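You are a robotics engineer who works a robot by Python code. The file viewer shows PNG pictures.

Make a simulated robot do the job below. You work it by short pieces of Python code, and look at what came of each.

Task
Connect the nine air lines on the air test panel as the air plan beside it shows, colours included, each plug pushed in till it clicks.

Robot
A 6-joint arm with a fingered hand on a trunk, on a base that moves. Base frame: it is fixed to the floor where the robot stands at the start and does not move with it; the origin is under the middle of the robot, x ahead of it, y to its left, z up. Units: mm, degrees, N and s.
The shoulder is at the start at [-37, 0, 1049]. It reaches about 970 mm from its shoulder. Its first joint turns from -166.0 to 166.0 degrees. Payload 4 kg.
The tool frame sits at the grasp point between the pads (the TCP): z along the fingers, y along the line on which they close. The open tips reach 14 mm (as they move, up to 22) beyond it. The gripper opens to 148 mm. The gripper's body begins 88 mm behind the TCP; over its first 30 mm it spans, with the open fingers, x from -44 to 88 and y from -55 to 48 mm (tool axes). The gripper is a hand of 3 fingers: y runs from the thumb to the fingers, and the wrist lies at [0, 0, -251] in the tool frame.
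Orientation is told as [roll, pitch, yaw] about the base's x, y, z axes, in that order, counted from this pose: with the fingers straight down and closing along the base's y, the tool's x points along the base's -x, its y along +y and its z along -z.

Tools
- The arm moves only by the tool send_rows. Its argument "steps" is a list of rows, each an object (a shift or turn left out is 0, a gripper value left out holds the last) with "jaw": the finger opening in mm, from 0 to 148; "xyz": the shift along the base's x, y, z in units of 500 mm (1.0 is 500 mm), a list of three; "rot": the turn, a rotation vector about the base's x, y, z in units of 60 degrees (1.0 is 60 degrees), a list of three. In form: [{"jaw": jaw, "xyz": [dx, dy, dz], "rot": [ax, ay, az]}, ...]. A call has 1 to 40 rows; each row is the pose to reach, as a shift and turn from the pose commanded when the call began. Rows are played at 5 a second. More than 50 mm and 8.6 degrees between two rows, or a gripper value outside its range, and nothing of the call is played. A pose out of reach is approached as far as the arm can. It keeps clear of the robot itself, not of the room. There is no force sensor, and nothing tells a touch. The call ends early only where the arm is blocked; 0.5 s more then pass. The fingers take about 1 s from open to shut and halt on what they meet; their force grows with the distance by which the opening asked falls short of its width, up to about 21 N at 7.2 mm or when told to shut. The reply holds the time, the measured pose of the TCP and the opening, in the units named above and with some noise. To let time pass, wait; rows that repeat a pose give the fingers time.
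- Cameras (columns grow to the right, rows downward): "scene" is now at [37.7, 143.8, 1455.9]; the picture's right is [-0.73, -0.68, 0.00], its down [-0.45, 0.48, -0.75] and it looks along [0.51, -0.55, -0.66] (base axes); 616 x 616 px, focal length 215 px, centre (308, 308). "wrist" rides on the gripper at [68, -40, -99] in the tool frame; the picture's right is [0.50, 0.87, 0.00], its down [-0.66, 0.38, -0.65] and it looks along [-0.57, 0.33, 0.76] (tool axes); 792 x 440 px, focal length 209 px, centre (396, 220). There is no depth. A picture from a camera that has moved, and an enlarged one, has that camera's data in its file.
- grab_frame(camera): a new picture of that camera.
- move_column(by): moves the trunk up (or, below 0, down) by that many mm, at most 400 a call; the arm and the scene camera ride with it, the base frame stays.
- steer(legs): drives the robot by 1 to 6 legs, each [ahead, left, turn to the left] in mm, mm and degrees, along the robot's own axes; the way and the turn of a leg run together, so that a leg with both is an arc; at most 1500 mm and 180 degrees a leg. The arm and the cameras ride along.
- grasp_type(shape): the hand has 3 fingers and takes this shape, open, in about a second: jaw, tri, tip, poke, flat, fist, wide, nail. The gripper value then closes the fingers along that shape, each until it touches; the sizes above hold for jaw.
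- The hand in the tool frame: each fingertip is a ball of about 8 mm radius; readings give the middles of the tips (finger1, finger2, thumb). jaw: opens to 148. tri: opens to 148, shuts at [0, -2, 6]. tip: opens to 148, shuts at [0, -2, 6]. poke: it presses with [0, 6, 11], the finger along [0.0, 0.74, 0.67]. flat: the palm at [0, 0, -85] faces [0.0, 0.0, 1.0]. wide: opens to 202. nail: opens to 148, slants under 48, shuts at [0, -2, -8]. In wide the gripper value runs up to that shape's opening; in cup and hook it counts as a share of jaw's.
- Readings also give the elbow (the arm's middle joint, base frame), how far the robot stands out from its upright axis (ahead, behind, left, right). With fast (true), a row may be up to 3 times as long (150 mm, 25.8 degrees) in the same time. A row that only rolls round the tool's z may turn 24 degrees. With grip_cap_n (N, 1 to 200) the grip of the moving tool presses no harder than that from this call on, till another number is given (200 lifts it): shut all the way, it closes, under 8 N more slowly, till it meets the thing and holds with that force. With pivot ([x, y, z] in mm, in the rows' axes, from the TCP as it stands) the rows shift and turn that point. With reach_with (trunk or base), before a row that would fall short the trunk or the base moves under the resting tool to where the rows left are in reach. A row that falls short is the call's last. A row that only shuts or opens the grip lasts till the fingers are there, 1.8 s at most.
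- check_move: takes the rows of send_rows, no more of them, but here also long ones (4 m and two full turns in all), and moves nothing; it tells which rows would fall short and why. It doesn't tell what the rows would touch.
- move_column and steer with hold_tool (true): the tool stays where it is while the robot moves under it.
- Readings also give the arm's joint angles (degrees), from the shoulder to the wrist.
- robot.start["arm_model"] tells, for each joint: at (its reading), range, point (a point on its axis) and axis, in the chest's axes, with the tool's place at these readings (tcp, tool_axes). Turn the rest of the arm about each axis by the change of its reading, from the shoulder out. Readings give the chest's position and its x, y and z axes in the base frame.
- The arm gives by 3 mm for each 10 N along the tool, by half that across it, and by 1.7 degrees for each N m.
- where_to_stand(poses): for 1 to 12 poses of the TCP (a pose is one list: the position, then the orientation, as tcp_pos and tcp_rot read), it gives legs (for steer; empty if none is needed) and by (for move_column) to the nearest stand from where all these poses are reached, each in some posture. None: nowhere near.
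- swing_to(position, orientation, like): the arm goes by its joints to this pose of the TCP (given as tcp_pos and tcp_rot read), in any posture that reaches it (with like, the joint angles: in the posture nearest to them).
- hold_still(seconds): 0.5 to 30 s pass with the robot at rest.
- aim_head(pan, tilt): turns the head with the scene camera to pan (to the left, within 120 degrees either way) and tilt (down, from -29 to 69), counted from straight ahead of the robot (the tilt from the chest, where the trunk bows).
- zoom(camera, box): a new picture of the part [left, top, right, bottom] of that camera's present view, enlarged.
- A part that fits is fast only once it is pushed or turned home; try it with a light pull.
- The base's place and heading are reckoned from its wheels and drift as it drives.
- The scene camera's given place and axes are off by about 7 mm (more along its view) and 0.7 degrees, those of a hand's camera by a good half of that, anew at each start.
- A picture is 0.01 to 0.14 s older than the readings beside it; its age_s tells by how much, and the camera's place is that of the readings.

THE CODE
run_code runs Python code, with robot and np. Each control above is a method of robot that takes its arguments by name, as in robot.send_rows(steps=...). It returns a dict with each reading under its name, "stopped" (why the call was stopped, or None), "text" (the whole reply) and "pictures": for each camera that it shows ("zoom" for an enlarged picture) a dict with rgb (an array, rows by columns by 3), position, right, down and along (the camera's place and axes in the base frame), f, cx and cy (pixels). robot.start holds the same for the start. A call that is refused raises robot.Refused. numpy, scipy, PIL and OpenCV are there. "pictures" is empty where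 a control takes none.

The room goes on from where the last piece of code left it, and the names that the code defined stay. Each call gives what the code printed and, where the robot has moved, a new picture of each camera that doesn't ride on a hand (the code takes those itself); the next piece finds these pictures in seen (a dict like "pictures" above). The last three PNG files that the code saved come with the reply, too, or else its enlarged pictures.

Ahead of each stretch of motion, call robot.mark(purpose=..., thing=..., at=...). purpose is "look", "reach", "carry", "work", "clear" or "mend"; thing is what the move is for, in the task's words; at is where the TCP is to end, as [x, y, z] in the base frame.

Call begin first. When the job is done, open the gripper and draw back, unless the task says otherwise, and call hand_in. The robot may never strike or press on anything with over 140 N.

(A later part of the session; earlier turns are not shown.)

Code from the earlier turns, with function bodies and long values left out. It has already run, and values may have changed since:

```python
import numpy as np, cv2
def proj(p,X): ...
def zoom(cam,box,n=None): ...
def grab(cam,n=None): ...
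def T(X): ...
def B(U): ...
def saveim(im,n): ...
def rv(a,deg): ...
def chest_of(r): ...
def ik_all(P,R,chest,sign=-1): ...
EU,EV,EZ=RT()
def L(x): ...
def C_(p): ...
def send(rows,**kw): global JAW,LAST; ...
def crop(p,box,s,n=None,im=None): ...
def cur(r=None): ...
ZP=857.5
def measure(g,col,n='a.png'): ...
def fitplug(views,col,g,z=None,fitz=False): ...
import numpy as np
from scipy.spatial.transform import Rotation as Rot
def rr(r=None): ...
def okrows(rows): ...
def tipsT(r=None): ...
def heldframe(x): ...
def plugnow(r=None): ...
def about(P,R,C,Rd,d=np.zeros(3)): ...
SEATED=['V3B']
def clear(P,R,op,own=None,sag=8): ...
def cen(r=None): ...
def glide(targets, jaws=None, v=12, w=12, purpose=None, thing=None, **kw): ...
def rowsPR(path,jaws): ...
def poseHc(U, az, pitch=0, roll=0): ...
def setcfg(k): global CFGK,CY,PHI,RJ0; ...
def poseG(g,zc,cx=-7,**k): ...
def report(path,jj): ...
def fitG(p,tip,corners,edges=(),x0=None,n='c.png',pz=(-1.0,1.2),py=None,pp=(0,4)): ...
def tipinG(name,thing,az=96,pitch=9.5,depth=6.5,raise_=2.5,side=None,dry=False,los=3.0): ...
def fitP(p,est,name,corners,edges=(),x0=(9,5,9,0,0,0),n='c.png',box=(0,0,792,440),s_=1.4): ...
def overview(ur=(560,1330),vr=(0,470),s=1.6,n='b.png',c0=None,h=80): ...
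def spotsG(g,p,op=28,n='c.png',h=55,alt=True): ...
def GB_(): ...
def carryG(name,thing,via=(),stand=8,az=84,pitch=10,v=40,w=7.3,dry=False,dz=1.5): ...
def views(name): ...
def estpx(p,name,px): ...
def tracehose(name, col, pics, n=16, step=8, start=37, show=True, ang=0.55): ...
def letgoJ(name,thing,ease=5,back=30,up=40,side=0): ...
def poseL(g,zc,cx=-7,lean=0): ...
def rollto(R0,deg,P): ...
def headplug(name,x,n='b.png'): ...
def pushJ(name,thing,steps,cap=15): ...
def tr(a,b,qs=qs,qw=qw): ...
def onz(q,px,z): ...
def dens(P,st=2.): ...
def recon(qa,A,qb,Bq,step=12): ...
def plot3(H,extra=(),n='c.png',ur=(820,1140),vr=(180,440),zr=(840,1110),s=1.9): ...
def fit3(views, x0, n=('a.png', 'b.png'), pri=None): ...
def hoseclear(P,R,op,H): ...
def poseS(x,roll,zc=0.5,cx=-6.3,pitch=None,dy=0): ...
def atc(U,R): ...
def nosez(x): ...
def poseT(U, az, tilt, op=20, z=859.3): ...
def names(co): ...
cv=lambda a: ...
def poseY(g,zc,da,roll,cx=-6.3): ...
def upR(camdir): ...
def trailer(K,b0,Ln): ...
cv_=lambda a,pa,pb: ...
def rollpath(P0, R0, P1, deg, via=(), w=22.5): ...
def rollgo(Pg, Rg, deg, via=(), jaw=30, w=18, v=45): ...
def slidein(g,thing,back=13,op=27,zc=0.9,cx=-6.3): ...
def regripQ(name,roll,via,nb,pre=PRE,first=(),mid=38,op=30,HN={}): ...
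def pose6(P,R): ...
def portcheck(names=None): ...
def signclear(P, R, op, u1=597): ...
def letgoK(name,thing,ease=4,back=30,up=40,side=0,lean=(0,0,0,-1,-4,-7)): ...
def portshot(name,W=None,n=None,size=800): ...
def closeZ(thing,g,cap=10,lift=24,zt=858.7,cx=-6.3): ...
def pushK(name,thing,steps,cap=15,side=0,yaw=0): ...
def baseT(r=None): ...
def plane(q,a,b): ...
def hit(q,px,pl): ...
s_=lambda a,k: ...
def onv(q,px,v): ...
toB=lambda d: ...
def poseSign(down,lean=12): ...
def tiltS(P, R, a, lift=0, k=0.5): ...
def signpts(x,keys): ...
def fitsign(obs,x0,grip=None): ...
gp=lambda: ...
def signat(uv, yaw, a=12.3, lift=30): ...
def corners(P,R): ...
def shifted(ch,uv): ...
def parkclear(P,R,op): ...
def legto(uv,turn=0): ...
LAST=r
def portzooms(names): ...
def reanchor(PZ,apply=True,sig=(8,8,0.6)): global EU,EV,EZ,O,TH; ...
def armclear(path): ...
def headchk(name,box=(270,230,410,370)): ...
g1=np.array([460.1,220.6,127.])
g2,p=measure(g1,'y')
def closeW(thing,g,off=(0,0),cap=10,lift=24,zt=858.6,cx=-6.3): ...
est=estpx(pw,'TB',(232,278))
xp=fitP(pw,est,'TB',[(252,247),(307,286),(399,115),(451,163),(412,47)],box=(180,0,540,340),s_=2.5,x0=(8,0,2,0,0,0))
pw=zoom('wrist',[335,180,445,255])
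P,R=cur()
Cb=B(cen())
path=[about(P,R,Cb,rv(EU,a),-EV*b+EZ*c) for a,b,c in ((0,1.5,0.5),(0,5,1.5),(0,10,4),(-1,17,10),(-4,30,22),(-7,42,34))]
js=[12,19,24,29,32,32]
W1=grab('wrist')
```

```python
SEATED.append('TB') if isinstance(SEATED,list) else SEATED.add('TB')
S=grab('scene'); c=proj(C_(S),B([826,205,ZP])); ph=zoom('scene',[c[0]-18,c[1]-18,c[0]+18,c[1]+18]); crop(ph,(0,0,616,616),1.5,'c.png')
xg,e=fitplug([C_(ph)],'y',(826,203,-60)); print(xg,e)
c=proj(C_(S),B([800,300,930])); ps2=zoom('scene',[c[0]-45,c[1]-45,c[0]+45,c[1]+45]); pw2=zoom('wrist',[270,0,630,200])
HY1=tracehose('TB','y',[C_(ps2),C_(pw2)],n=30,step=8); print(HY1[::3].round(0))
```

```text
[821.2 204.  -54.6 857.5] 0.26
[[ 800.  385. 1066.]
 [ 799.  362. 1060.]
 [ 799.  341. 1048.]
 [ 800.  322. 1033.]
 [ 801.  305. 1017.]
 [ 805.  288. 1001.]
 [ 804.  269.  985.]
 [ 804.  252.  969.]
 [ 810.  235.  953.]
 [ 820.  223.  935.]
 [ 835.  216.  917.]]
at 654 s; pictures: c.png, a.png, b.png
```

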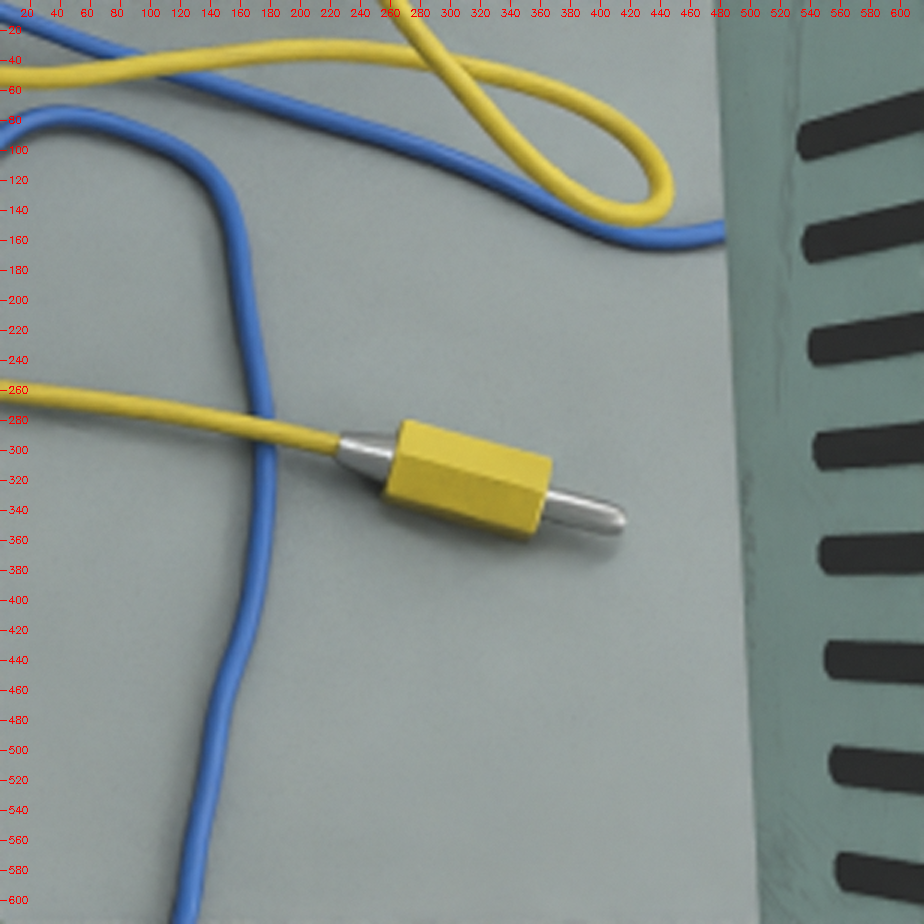

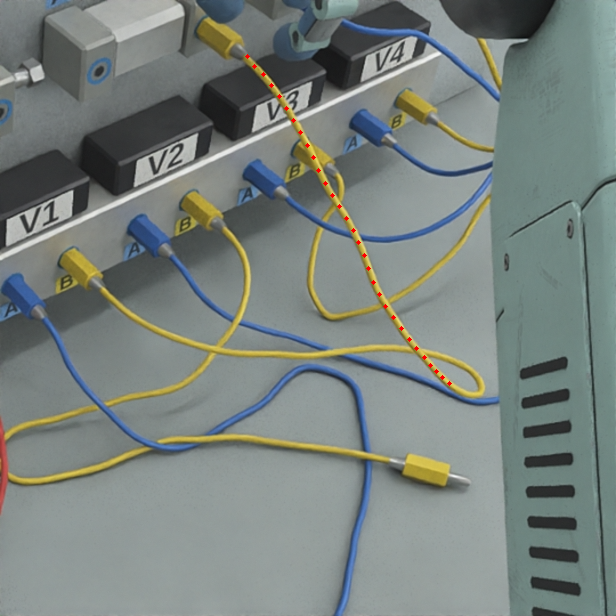

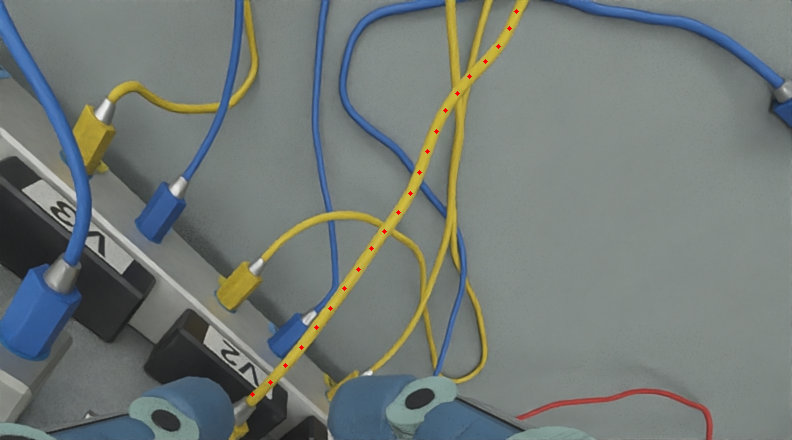

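```python
setcfg('B'); g=xg[:3]; Pg,Rg=poseG(g,46,-6.3); print(T(Pg),ik_all(Pg,Rg,chest_of(LAST),1))
Pa=Pg+EU*-32+EV*-52+EZ*14
e=Rot.from_matrix(cur()[1].T@Rg).as_rotvec(); print(np.degrees(e))
path,rows=rollgo(Pa,Rg,np.degrees(e[2]),via=[(792,320,1115),(778,230,1085),(772,160,1010),(776,148,950)],jaw=30,w=16,v=42)
print([hoseclear(P,R,30,{'y':HY1})['y'] for P,R in path]); print(robot.check_move(steps=rows)['text'][:100])
```

```text
[820.5 211.2 909.3] [43.8 40.7 95.2  5.5 40.6 -1.9]
[  5.6   2.8 151.5]
11 rows {'panel': 44.1, 'cam': 162.4, 'seated': 37.7, 'table': 59.2} q [  35.   21.   63.    6.   35. -134.] [ 46.  37. 112.   7.  72.  -5.] end [ 46.  33. 108.   6.  35.  -5.]
[(36, 132, 150), (46, 137, 170), (57, 138, 187), (67, 138, 200), (76, 140, 209), (79, 138, 211), (77, 131, 200), (71, 115, 178), (64, 91, 149), (41, 69, 119), (27, 58, 103)]
every row is in reach
fingertips at the last pose, as now bent (base frame): [[378.0, -458.0, 918.0]
at 654 s; pictures: scene
```

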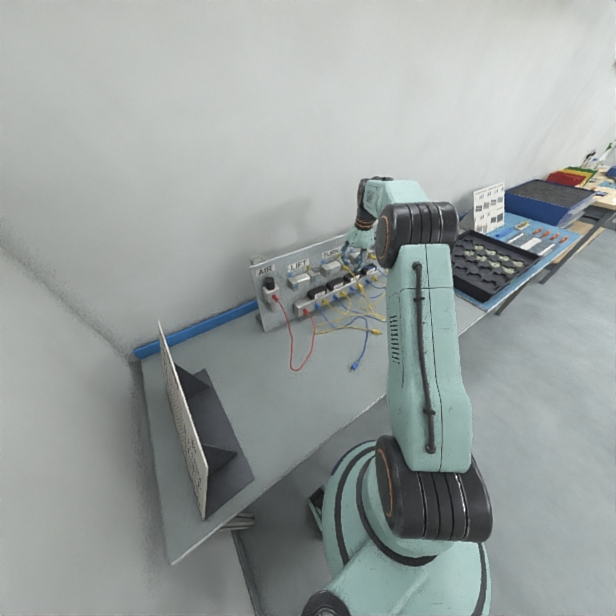

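```python
robot.mark(purpose='reach',thing='yellow air line from V2 B',at=L(poseG(g,1,-6.3)[0])); send(rows,fast=True)
W1=grab('wrist'); saveim(cv2.resize(W1['rgb'],None,fx=1.6,fy=1.6,interpolation=cv2.INTER_CUBIC),'b.png')
g1,p=measure(g,'y'); spotsG(g1,p,27)
```

```text
stop None t 656.6 cen [787.6 159.3 918.7] op 31.1 q [46, 33, 0, 108, 7, 36, -5]
Traceback (most recent call last):
  File "code464", line 3, in <module>
    g1,p=measure(g,'y'); spotsG(g1,p,27)
         ~~~~~~~^^^^^^^
  File "code52", line 54, in measure
    x,e=fitplug([q],col,g[:3],z=ZP); print('plug',x,e)
        ~~~~~~~^^^^^^^^^^^^^^^^^^^^
  File "code54", line 12, in fitplug
    s=least_squares(res,[*g[:3],z],loss='soft_l1',f_scale=0.3); return s.x,round(float(np.std(s.fun)),2)
  File "code54", line 9, in res
    for p,(h,sc),w in zip(views,H,Wt):
          ^^^^^^
TypeError: cannot unpack non-iterable NoneType object
at 657 s; pictures: scene, b.png
```

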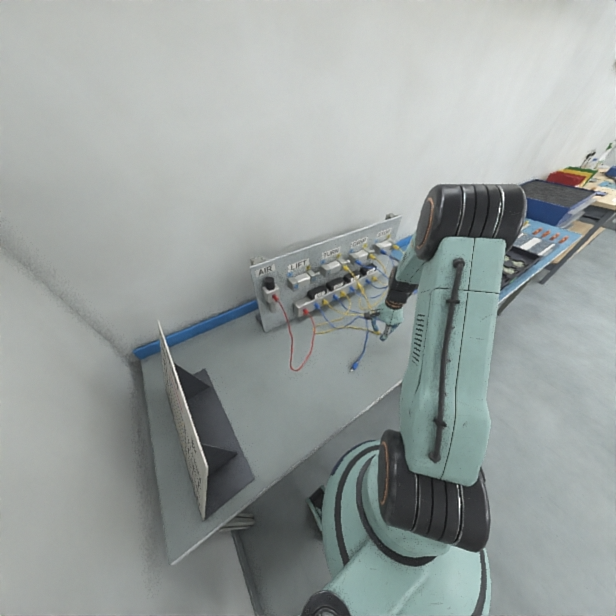

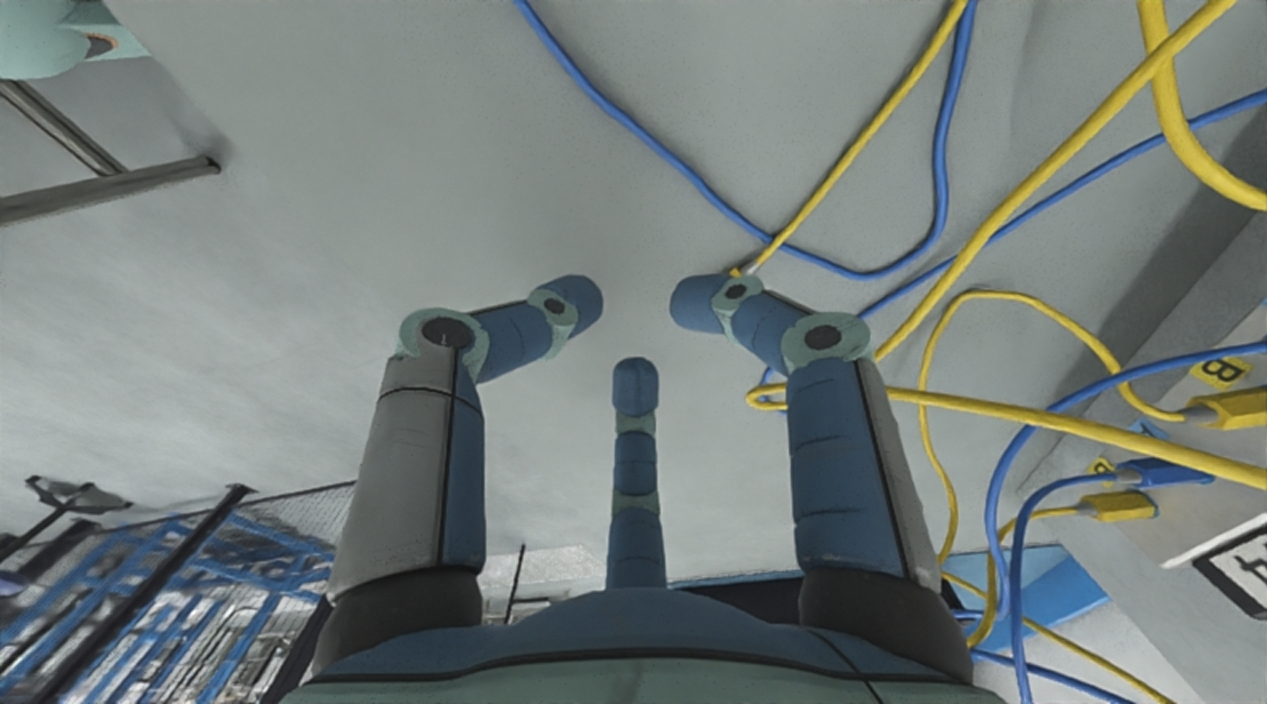

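```python
pw3=zoom('wrist',[400,0,792,330])
HY1=tracehose('TB','y',[C_(ps2),C_(pw3),C_(pw2)],n=38,step=8); print(HY1[24::2].round(0))
HY1b=tracehose('V1B','y',[C_(ps2),C_(pw3)],n=30,step=8); print(HY1b[::3].round(0))
HH={'up':HY1,'low':HY1b}
for zc in (46,20,0.9): print(zc,hoseclear(*poseG(g,zc,-6.3),27,HH))
```

```text
[[812. 238. 952.]
 [822. 242. 941.]
 [829. 256. 936.]
 [838. 265. 927.]
 [848. 273. 917.]
 [857. 282. 907.]
 [867. 290. 897.]
 [876. 298. 888.]]
[[707. 385. 926.]
 [711. 362. 923.]
 [724. 345. 913.]
 [740. 327. 908.]
 [756. 310. 908.]
 [773. 293. 912.]
 [790. 276. 916.]
 [810. 264. 919.]
 [832. 259. 912.]
 [851. 265. 899.]
 [869. 273. 886.]]
46 {'up': (-6, 13, 47), 'low': (2, 73, 87)}
20 {'up': (-6, -4, 39), 'low': (-9, 47, 67)}
0.9 {'up': (-6, -14, 38), 'low': (-8, 28, 54)}
at 657 s; pictures: a.png, b.png
```

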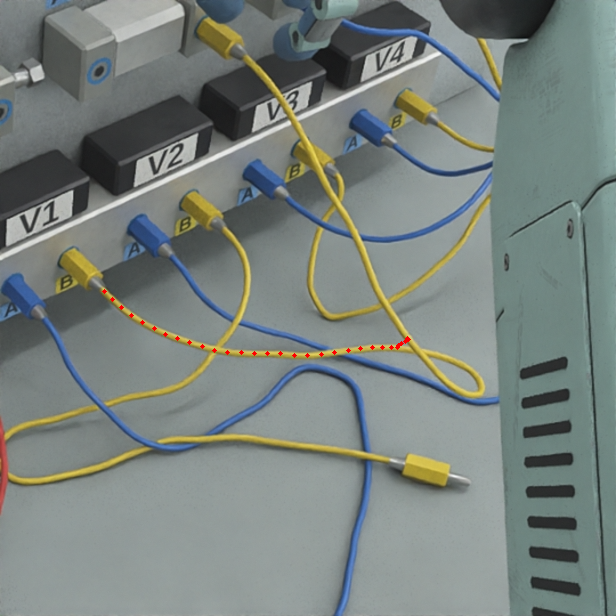

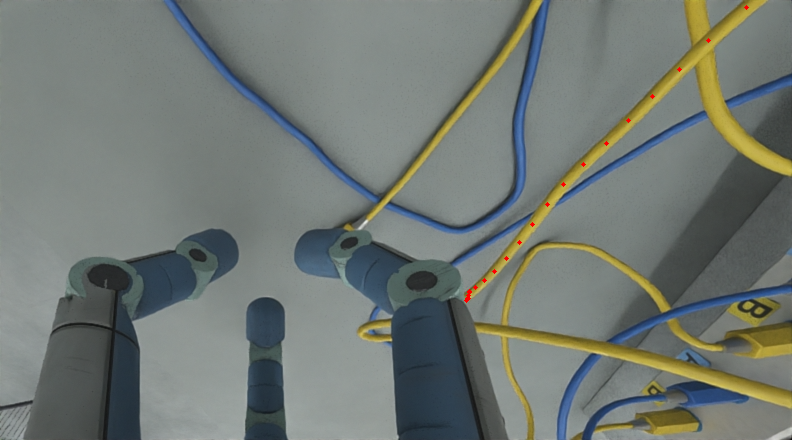

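```python
P2,R2=poseG(g,22,-6.3)
path,jj=glide([(P2-EU*17-EV*27+EZ*7,R2),(P2,R2)],[28,27],v=18,w=7,dry=True); report(path,jj); rows=rowsPR(path,jj); assert okrows(rows); send(rows)
W1=grab('wrist'); saveim(cv2.resize(W1['rgb'],None,fx=1.6,fy=1.6,interpolation=cv2.INTER_CUBIC),'b.png')
g1,p=measure(g,'y'); spotsG(g1,p,27)
```

```text
6 rows {'panel': 147.5, 'cam': 174.4, 'seated': 99.0, 'table': 21.2} q [44. 34. 95.  6. 34. -5.] [ 45.  43. 107.   7.  38.  -2.] end [44. 43. 95.  6. 38. -2.]
stop None t 658.1 cen [822.1 209.9 880.3] op 26.4 q [44, 43, 0, 95, 6, 38, -2]
plug [820.5 205.1 -50.9 857.5] 0.86
at 658 s; pictures: scene, b.png, a.png, c.png
```

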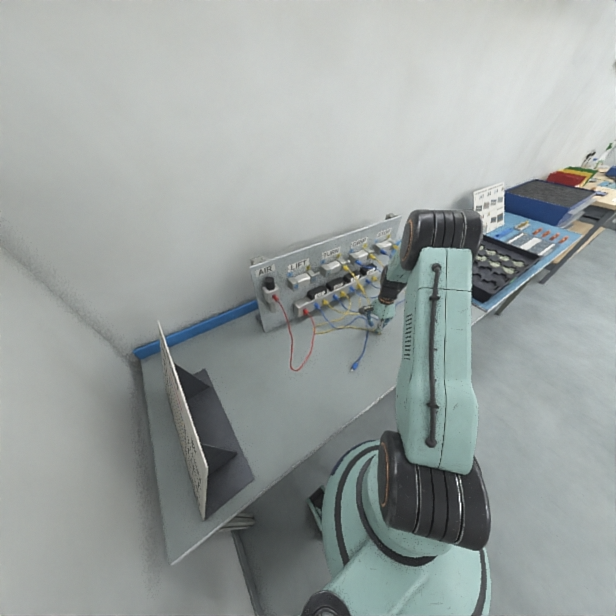

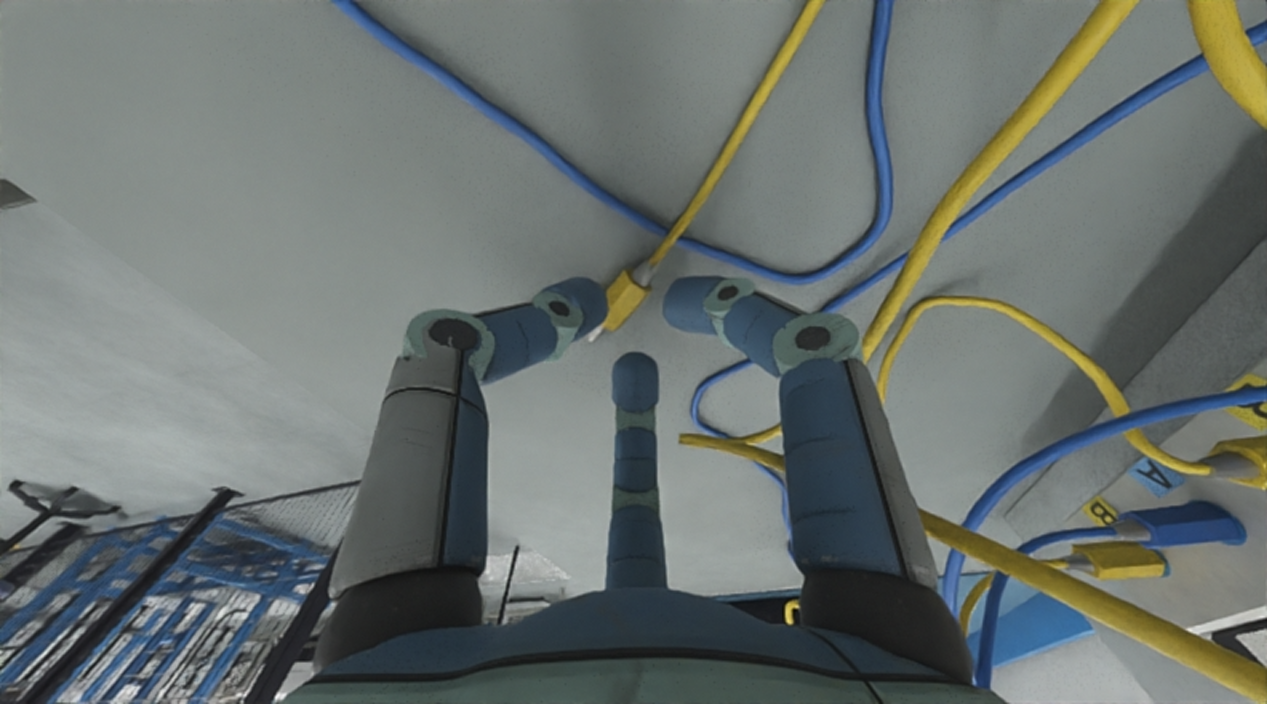

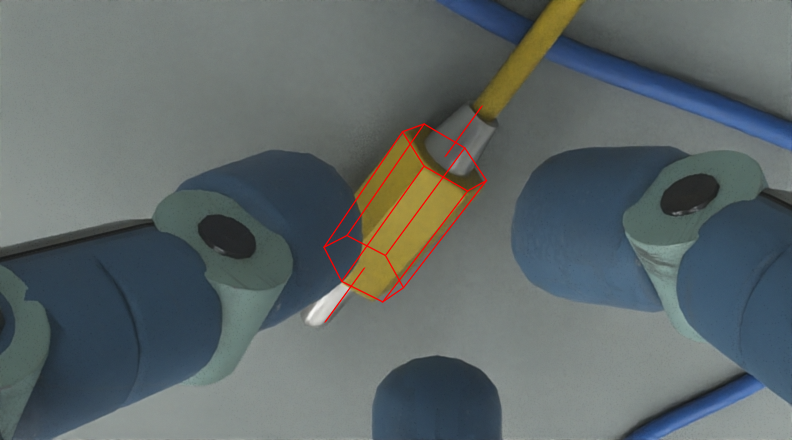

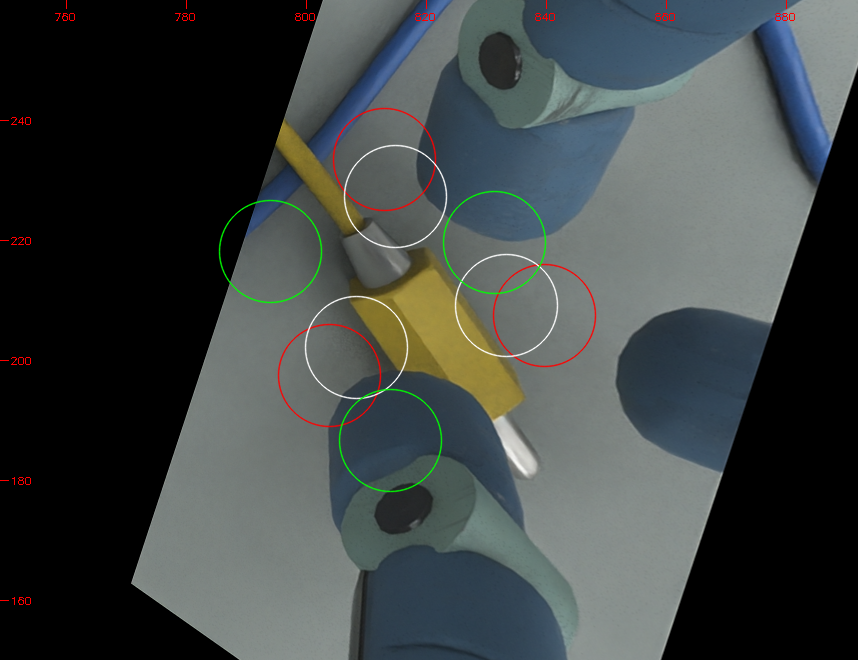

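```python
g1=np.array([820.7,204.6,-54.3]); T_=[poseG(g1,0.9,-6.3)]
path,jj=glide(T_,[27],v=12,w=7.5,dry=True); rows=rowsPR(path,jj); assert okrows(rows); send(rows); print(rr(),tipsT()[:,2].round(1))
g2,p=measure(g1,'y')
```

```text
stop None t 659.4 cen [820.5 211.7 859. ] op 27.1 q [44, 46, 0, 95, 6, 36, -2]
('r', array([20.7, 21.1, 21.2]), 'z', array([6.2, 5.5, 5.8]), 'op', 27.1) [857.8 858.6 858.1]
plug [820.6 203.9 -54.6 857.5] 0.1
at 659 s; pictures: scene, a.png
```

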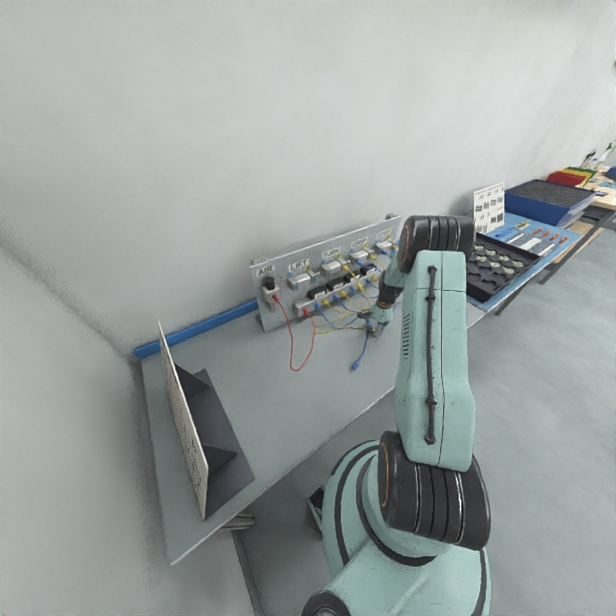

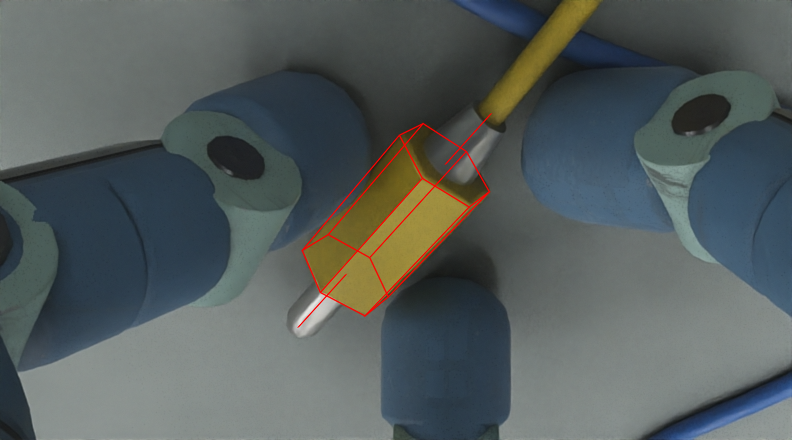

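```python
p2=closeW('yellow air line from V2 B',g2,off=(-16,-22),zt=858.4)
W1=grab('wrist'); saveim(cv2.resize(W1['rgb'],None,fx=1.6,fy=1.6,interpolation=cv2.INTER_CUBIC),'b.png')
S=grab('scene'); c=proj(C_(S),B([700,310,880])); ps2=zoom('scene',[c[0]-32,c[1]-32,c[0]+32,c[1]+32]); crop(ps2,(0,0,616,616),1.6,'c.png')
```

```text
shift [0. 0. 0.]
stop None t 660.3 cen [820.5 211.3 859.2] op 18.5 q [44, 46, 0, 95, 6, 36, -2]
('r', array([13.7, 15.4, 17.7]), 'z', array([5.5, 4.1, 5.8]), 'op', 18.5) [858.7 860.2 858.3]
stop None t 662.0 cen [804.2 190.  882.9] op 14.1 q [44, 40, 0, 101, 7, 35, -4]
('r', array([10.9,  9.6, 14.6]), 'z', array([4. , 4.2, 6. ]), 'op', 14.1) [array([-9.3,  5.7,  1.8]), array([5.8, 7.7, 1.6]), array([  1.4, -14.5,  -0.2])]
at 662 s; pictures: scene, a.png, b.png, c.png
```

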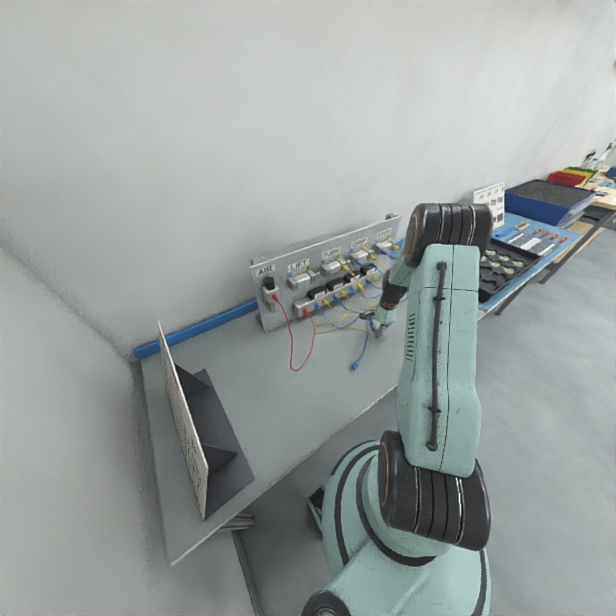

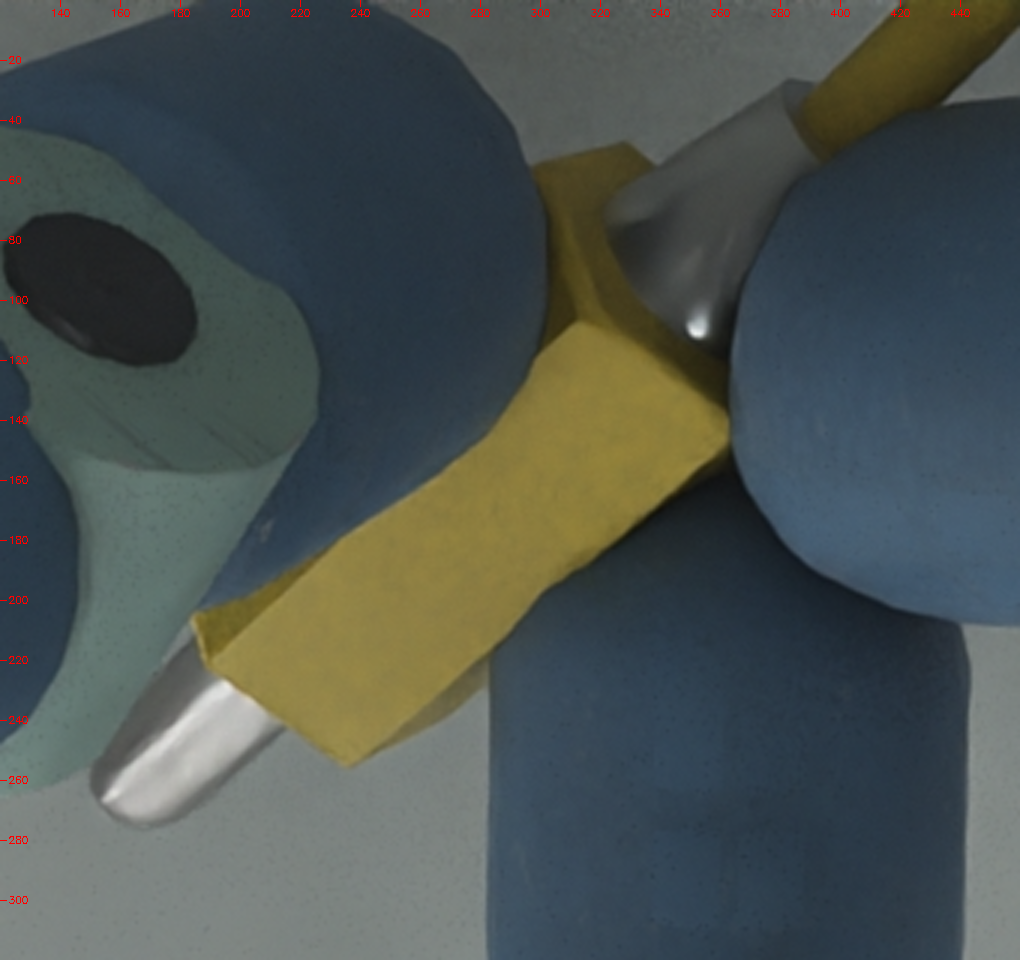

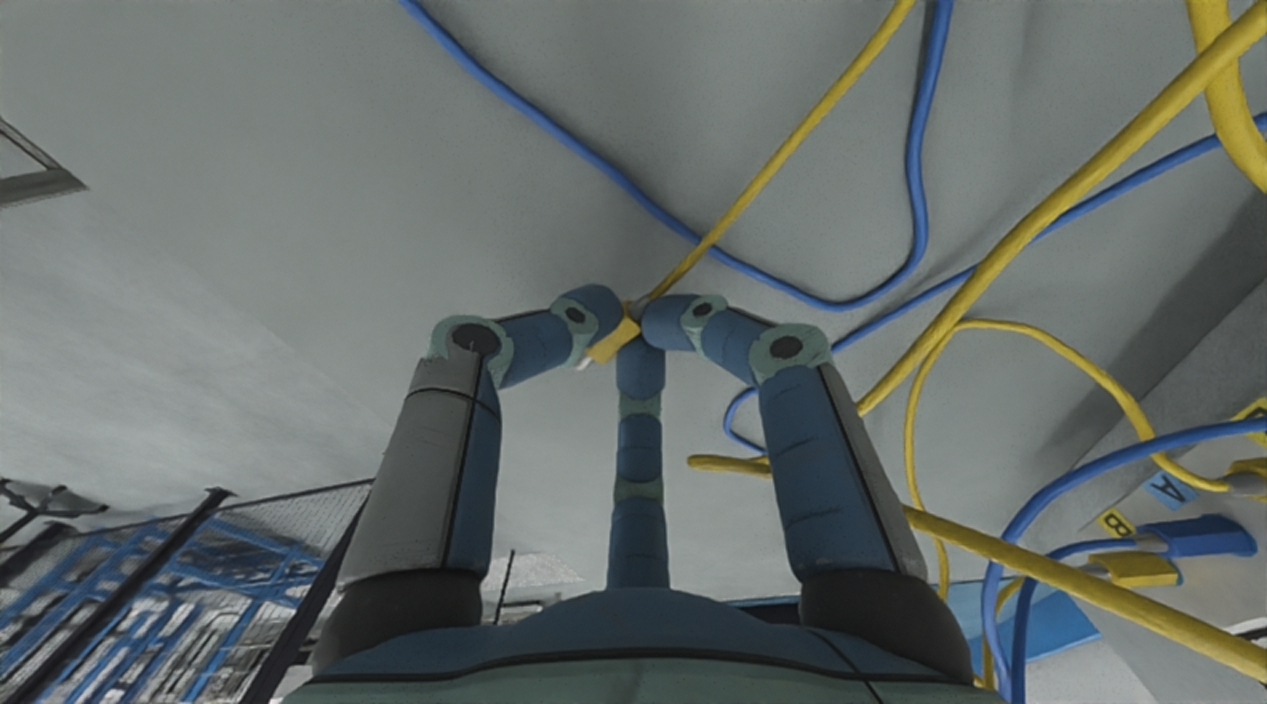

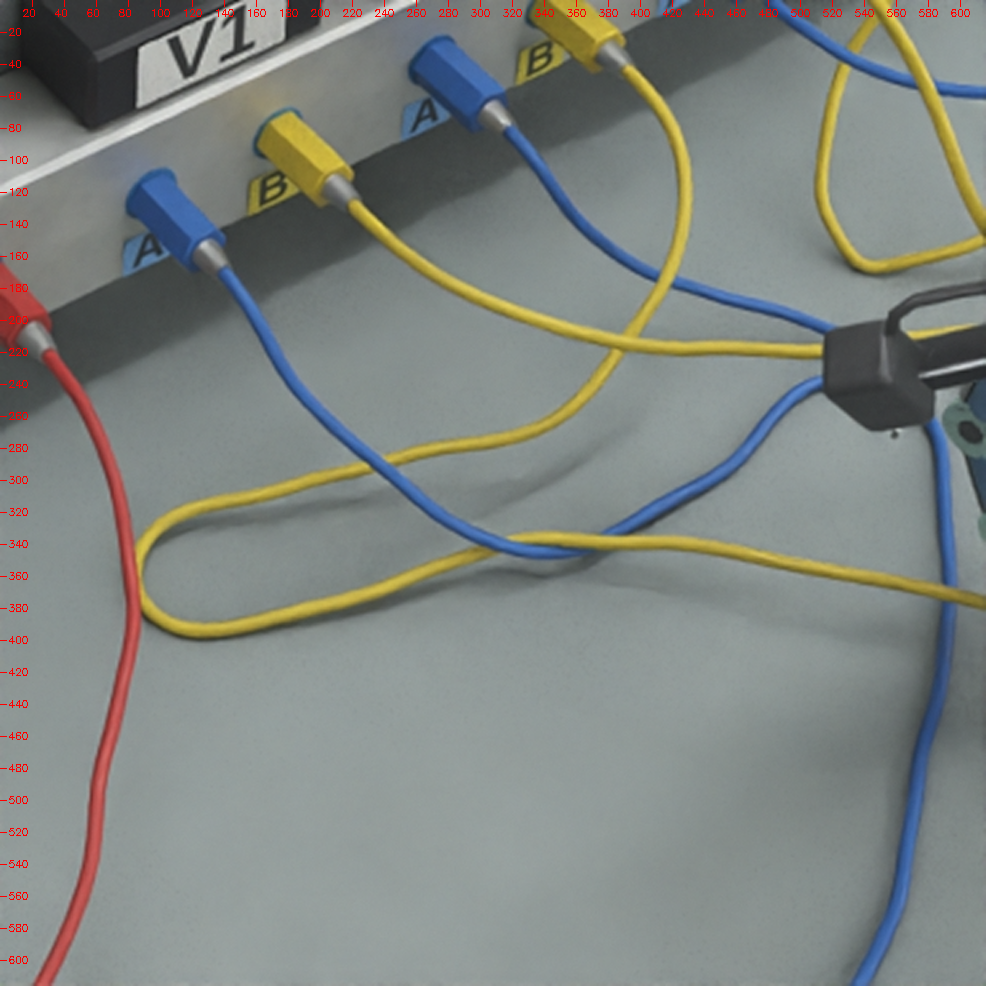

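```python
x=fitG(p2,(157,270),[(190,221),(236,256),(315,106),(364,144),(329,47)],pz=(-3.5,1.0),py=(-3.7,1.5),pp=(0,4)); HT,HR=heldframe(x); print(plugnow())
via=[poseHc((772,148,905),-38,0),poseHc((705,160,975),10,5),poseHc((660,245,1048),62,10)]
p3=carryG('LB','yellow air line from V2 B',via=via,az=90,pitch=1,v=36,w=7.6)
W1=grab('wrist'); saveim(cv2.resize(W1['rgb'],None,fx=1.6,fy=1.6,interpolation=cv2.INTER_CUBIC),'c.png')
```

```text
in hand [ 8.8 -3.7 -3.7 -5.4 -0.2  6.4] tip [36.6 -6.3 -3.8] cost 27.7
(array([820.7, 156.7, 878.2]), np.float64(-59.2), np.float64(-0.4))
23 rows {'panel': 13.7, 'cam': 122.0, 'seated': 99.0, 'table': 28.4} q [  20.   10.   79.   -1.   31. -126.] [ 44.  39. 123.   7.  64.  -9.] end [  20.   31.   79.    2.   64. -125.]
tip v max 414.0
stop None t 667.1 cen [ 647.6  375.5 1070.5] op 13.6 q [20, 31, 0, 79, 3, 64, -125]
('r', array([10. ,  9.6, 14.6]), 'z', array([3.8, 4.2, 6. ]), 'op', 13.6)
LB [0.5 0.  0.9] 0.72 0.64
TA [-0.5 -0.   0.6] 0.86 0.74
LA [ 1.9 -0.   1.2] 0.84 0.67
fix (table axes) [ 0.5 -0.9  0.4] [-0.1  0.   0.1] cost 0.2
(array([ 651.8,  413.5, 1066.8]), np.float64(89.8), np.float64(1.3))
at 667 s; pictures: scene, a.png, b.png, c.png
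```

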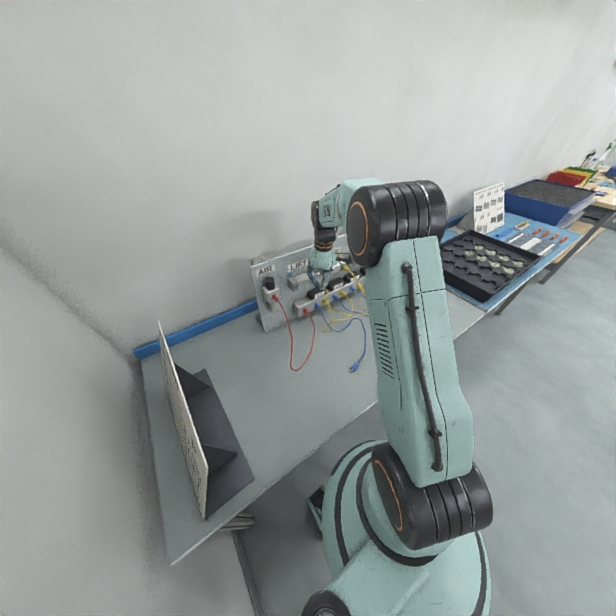

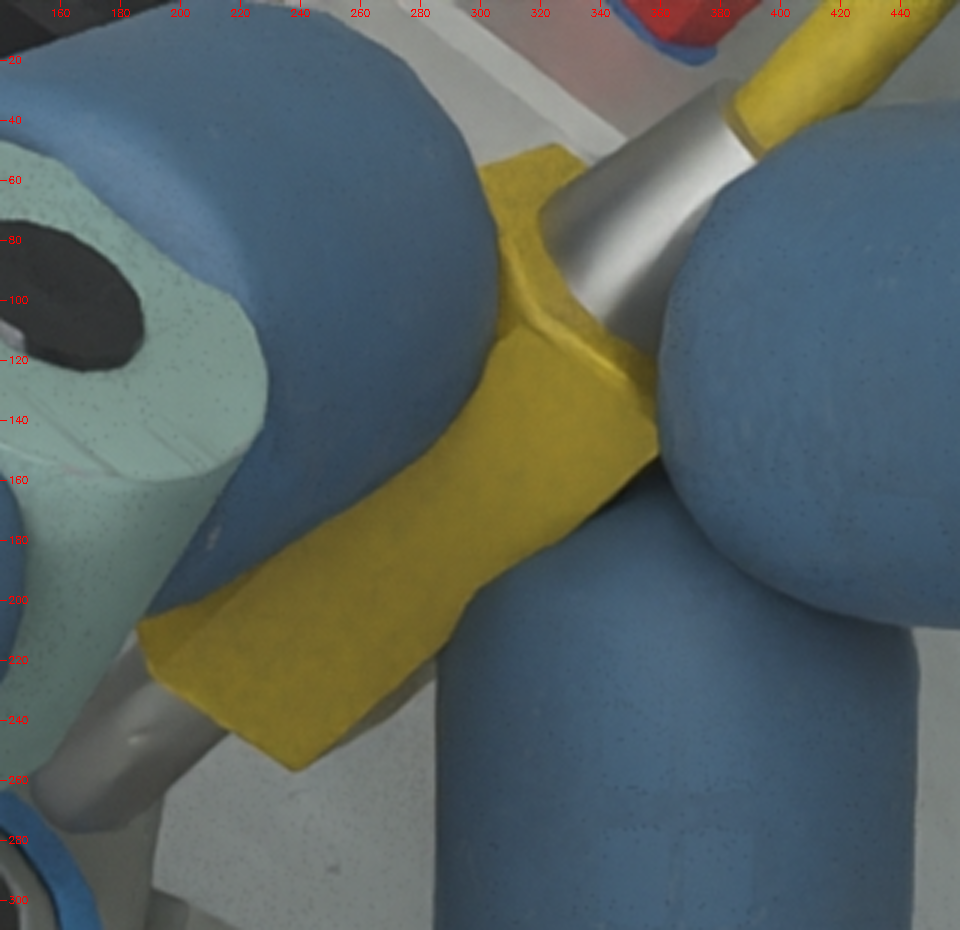

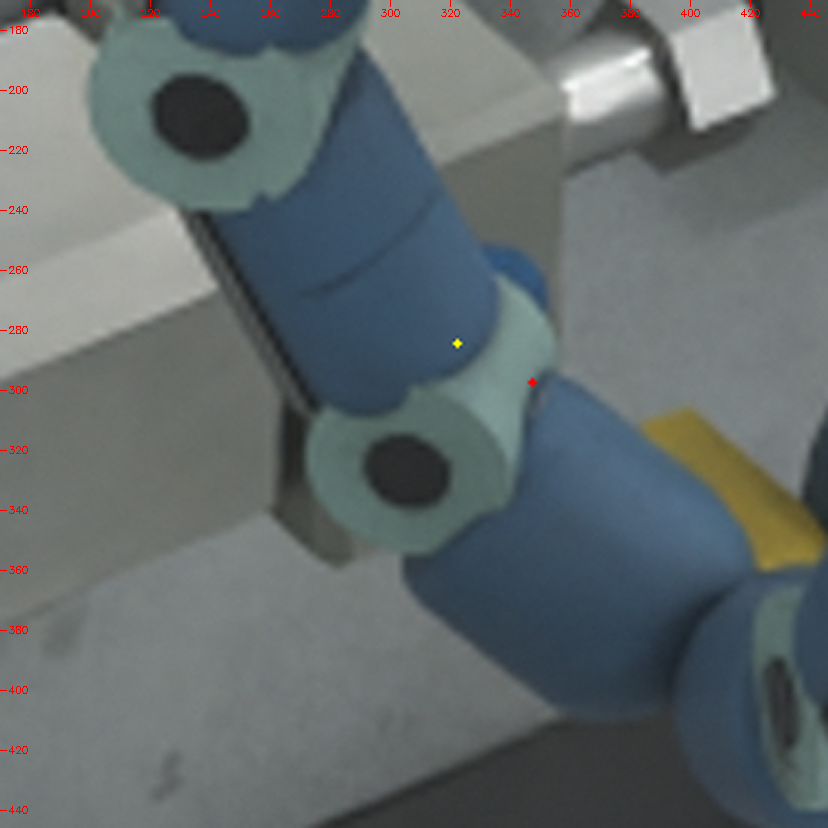

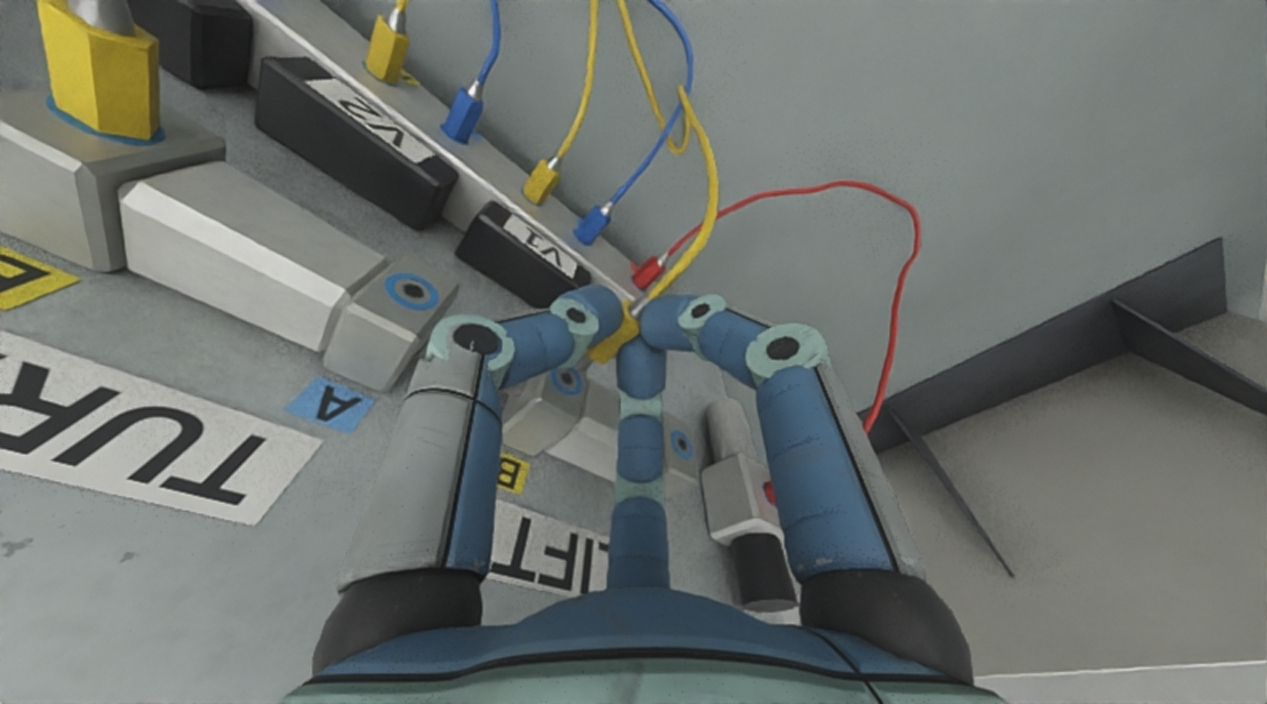

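```python
x=fitG(p3,(158,271),[(190,224),(239,257),(315,107),(361,148),(326,47)],pz=(-4.1,0.5),py=(-3.7,1.5),pp=(0,4)); HT,HR=heldframe(x); print(plugnow())
tipinG('LB','yellow air line from V2 B',az=90.5,pitch=3,depth=6.5,raise_=0.8)
pw=views('LB')
```

```text
in hand [ 9.2 -3.5 -4.1 -5.  -0.4  5. ] tip [37.1 -5.9 -4.3] cost 30.8
(array([ 651.4,  414. , 1066.4]), np.float64(90.2), np.float64(1.1))
sight [-0.3  0.7 -0.7] (np.float64(3.7), np.float64(1.8), np.float64(19.8)) from [ 0.7 -7.8  0.7]
stop None t 669.2 cen [ 647.4  390.5 1069.5] op 13.3 q [20, 32, 0, 78, 4, 62, -126]
('r', array([10. ,  9.6, 14.6]), 'z', array([3.8, 4.2, 6. ]), 'op', 13.3) (array([ 649.6,  428.3, 1066.7]), np.float64(90.5), np.float64(3.1))
at 669 s; pictures: scene, c.png, a.png, b.png
```

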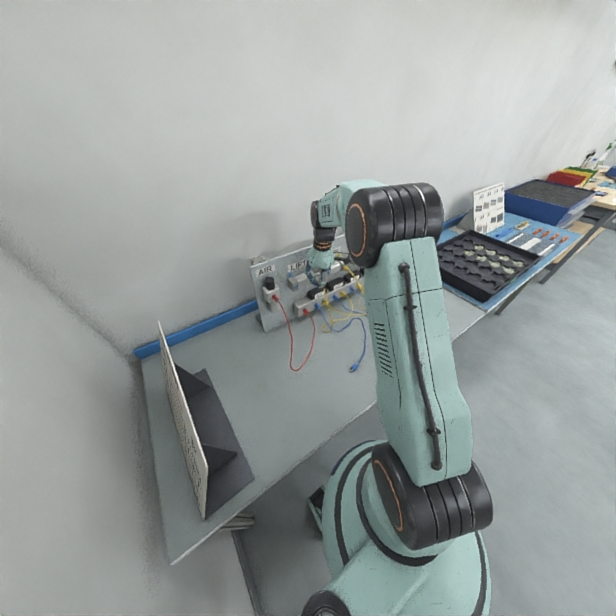

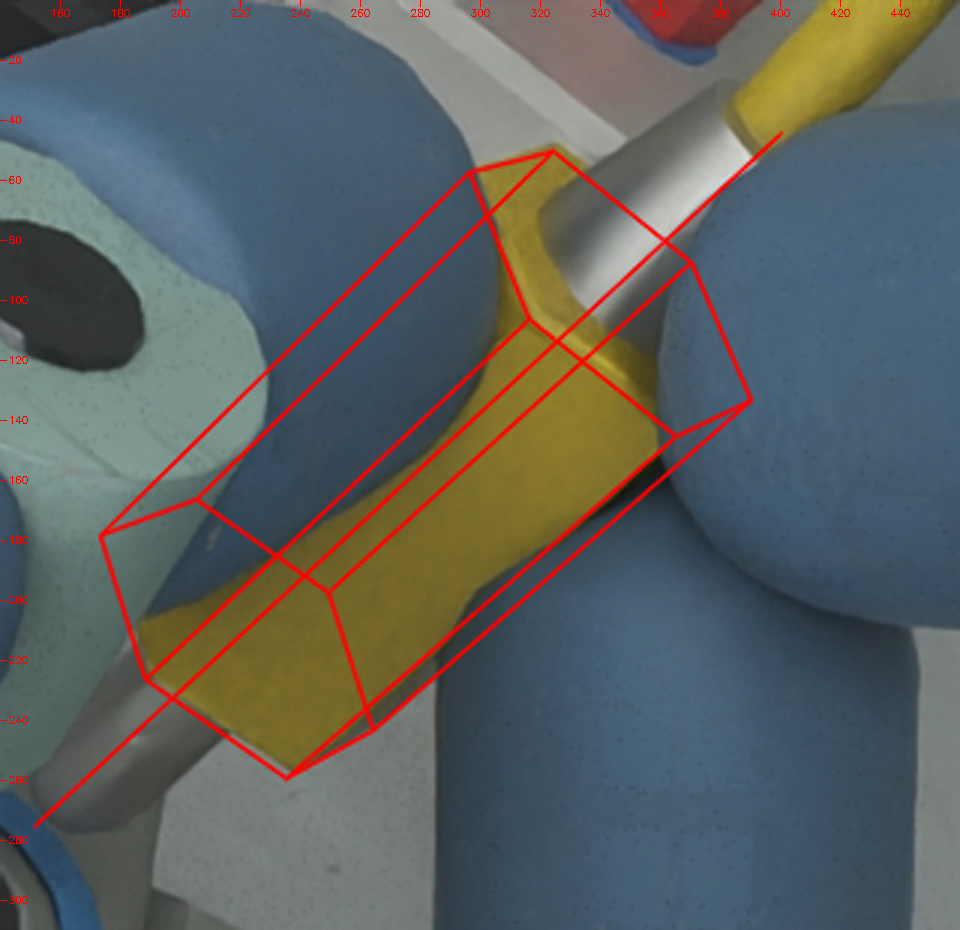

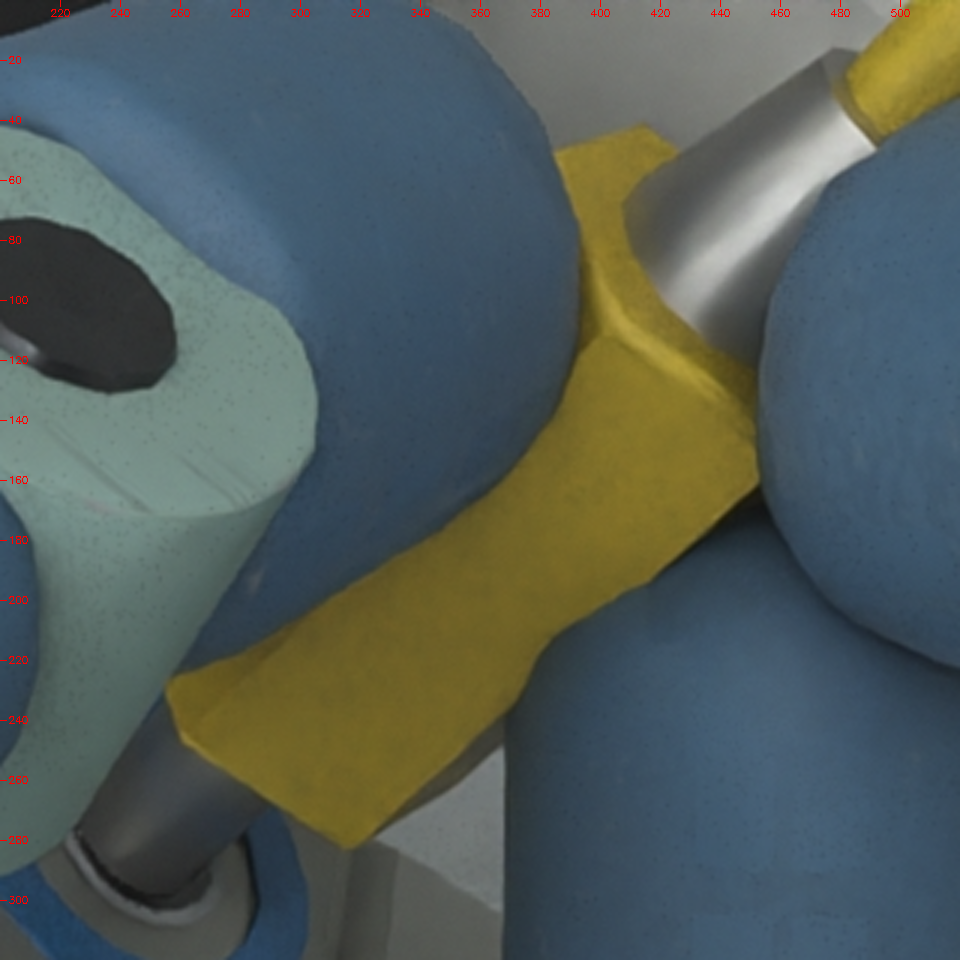

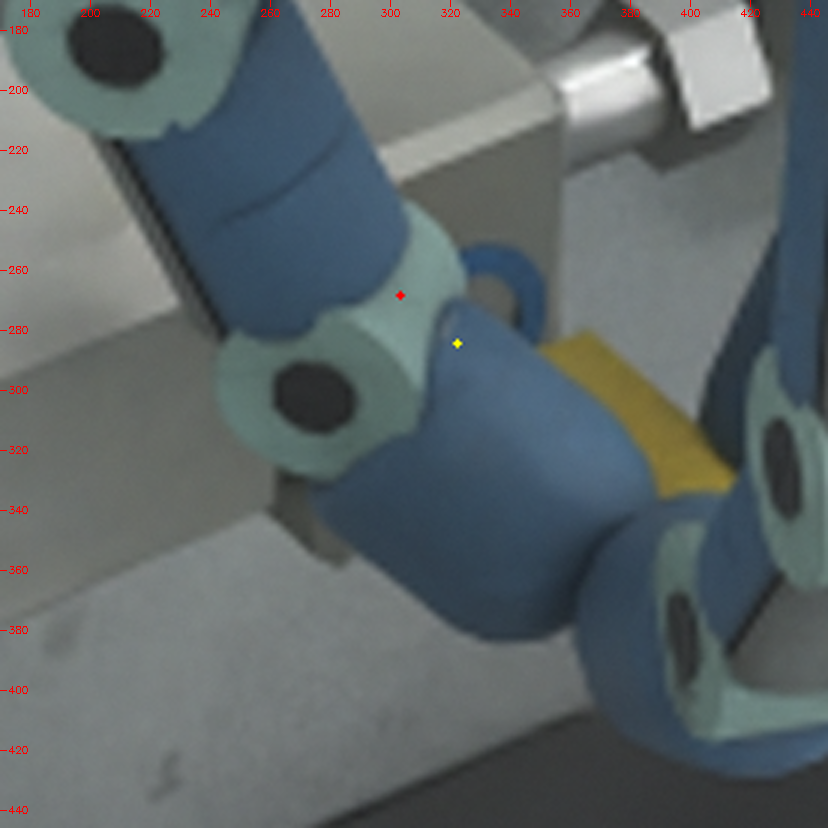

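```python
est=estpx(pw,'LB',(245,275))
xp=fitP(pw,est,'LB',[(262,246),(316,283),(403,112),(454,158),(415,42)],box=(180,0,540,340),s_=2.5,x0=(8,0,2,0,0,0))
assert xp[0]<12.5
pushK('LB','yellow plug in LIFT B',[(3,2.5,0.3),(6,6,0.7),(8,10.5,1.1),(9,15,1.2),(9,18.5,1.2)],cap=15,side=-0.4)
pw=zoom('wrist',[335,180,445,255]); crop(pw,(200,0,520,320),3,'a.png')
```

```text
fix (table axes) [ 0.3 -0.2 -0.4] [ 0.  0. -0.] cost 0.0
gap,yaw,pitch,roll,du,dz [10.8  2.4 -0.2  4.7 -0.2 -0.1] depth 4.7 cost 7.3 sd [0.4 0.5 0.8]
stop None t 670.5 cen [ 648.   401.3 1069.7] op 13.3 q [21, 29, 0, 84, 9, 52, -130]
('r', array([ 9.1,  9.4, 14.2]), 'z', array([2.9, 2.8, 4.8]), 'op', 13.3) [ 0.6 10.8  0.2]
at 671 s; pictures: scene, c.png, a.png
```

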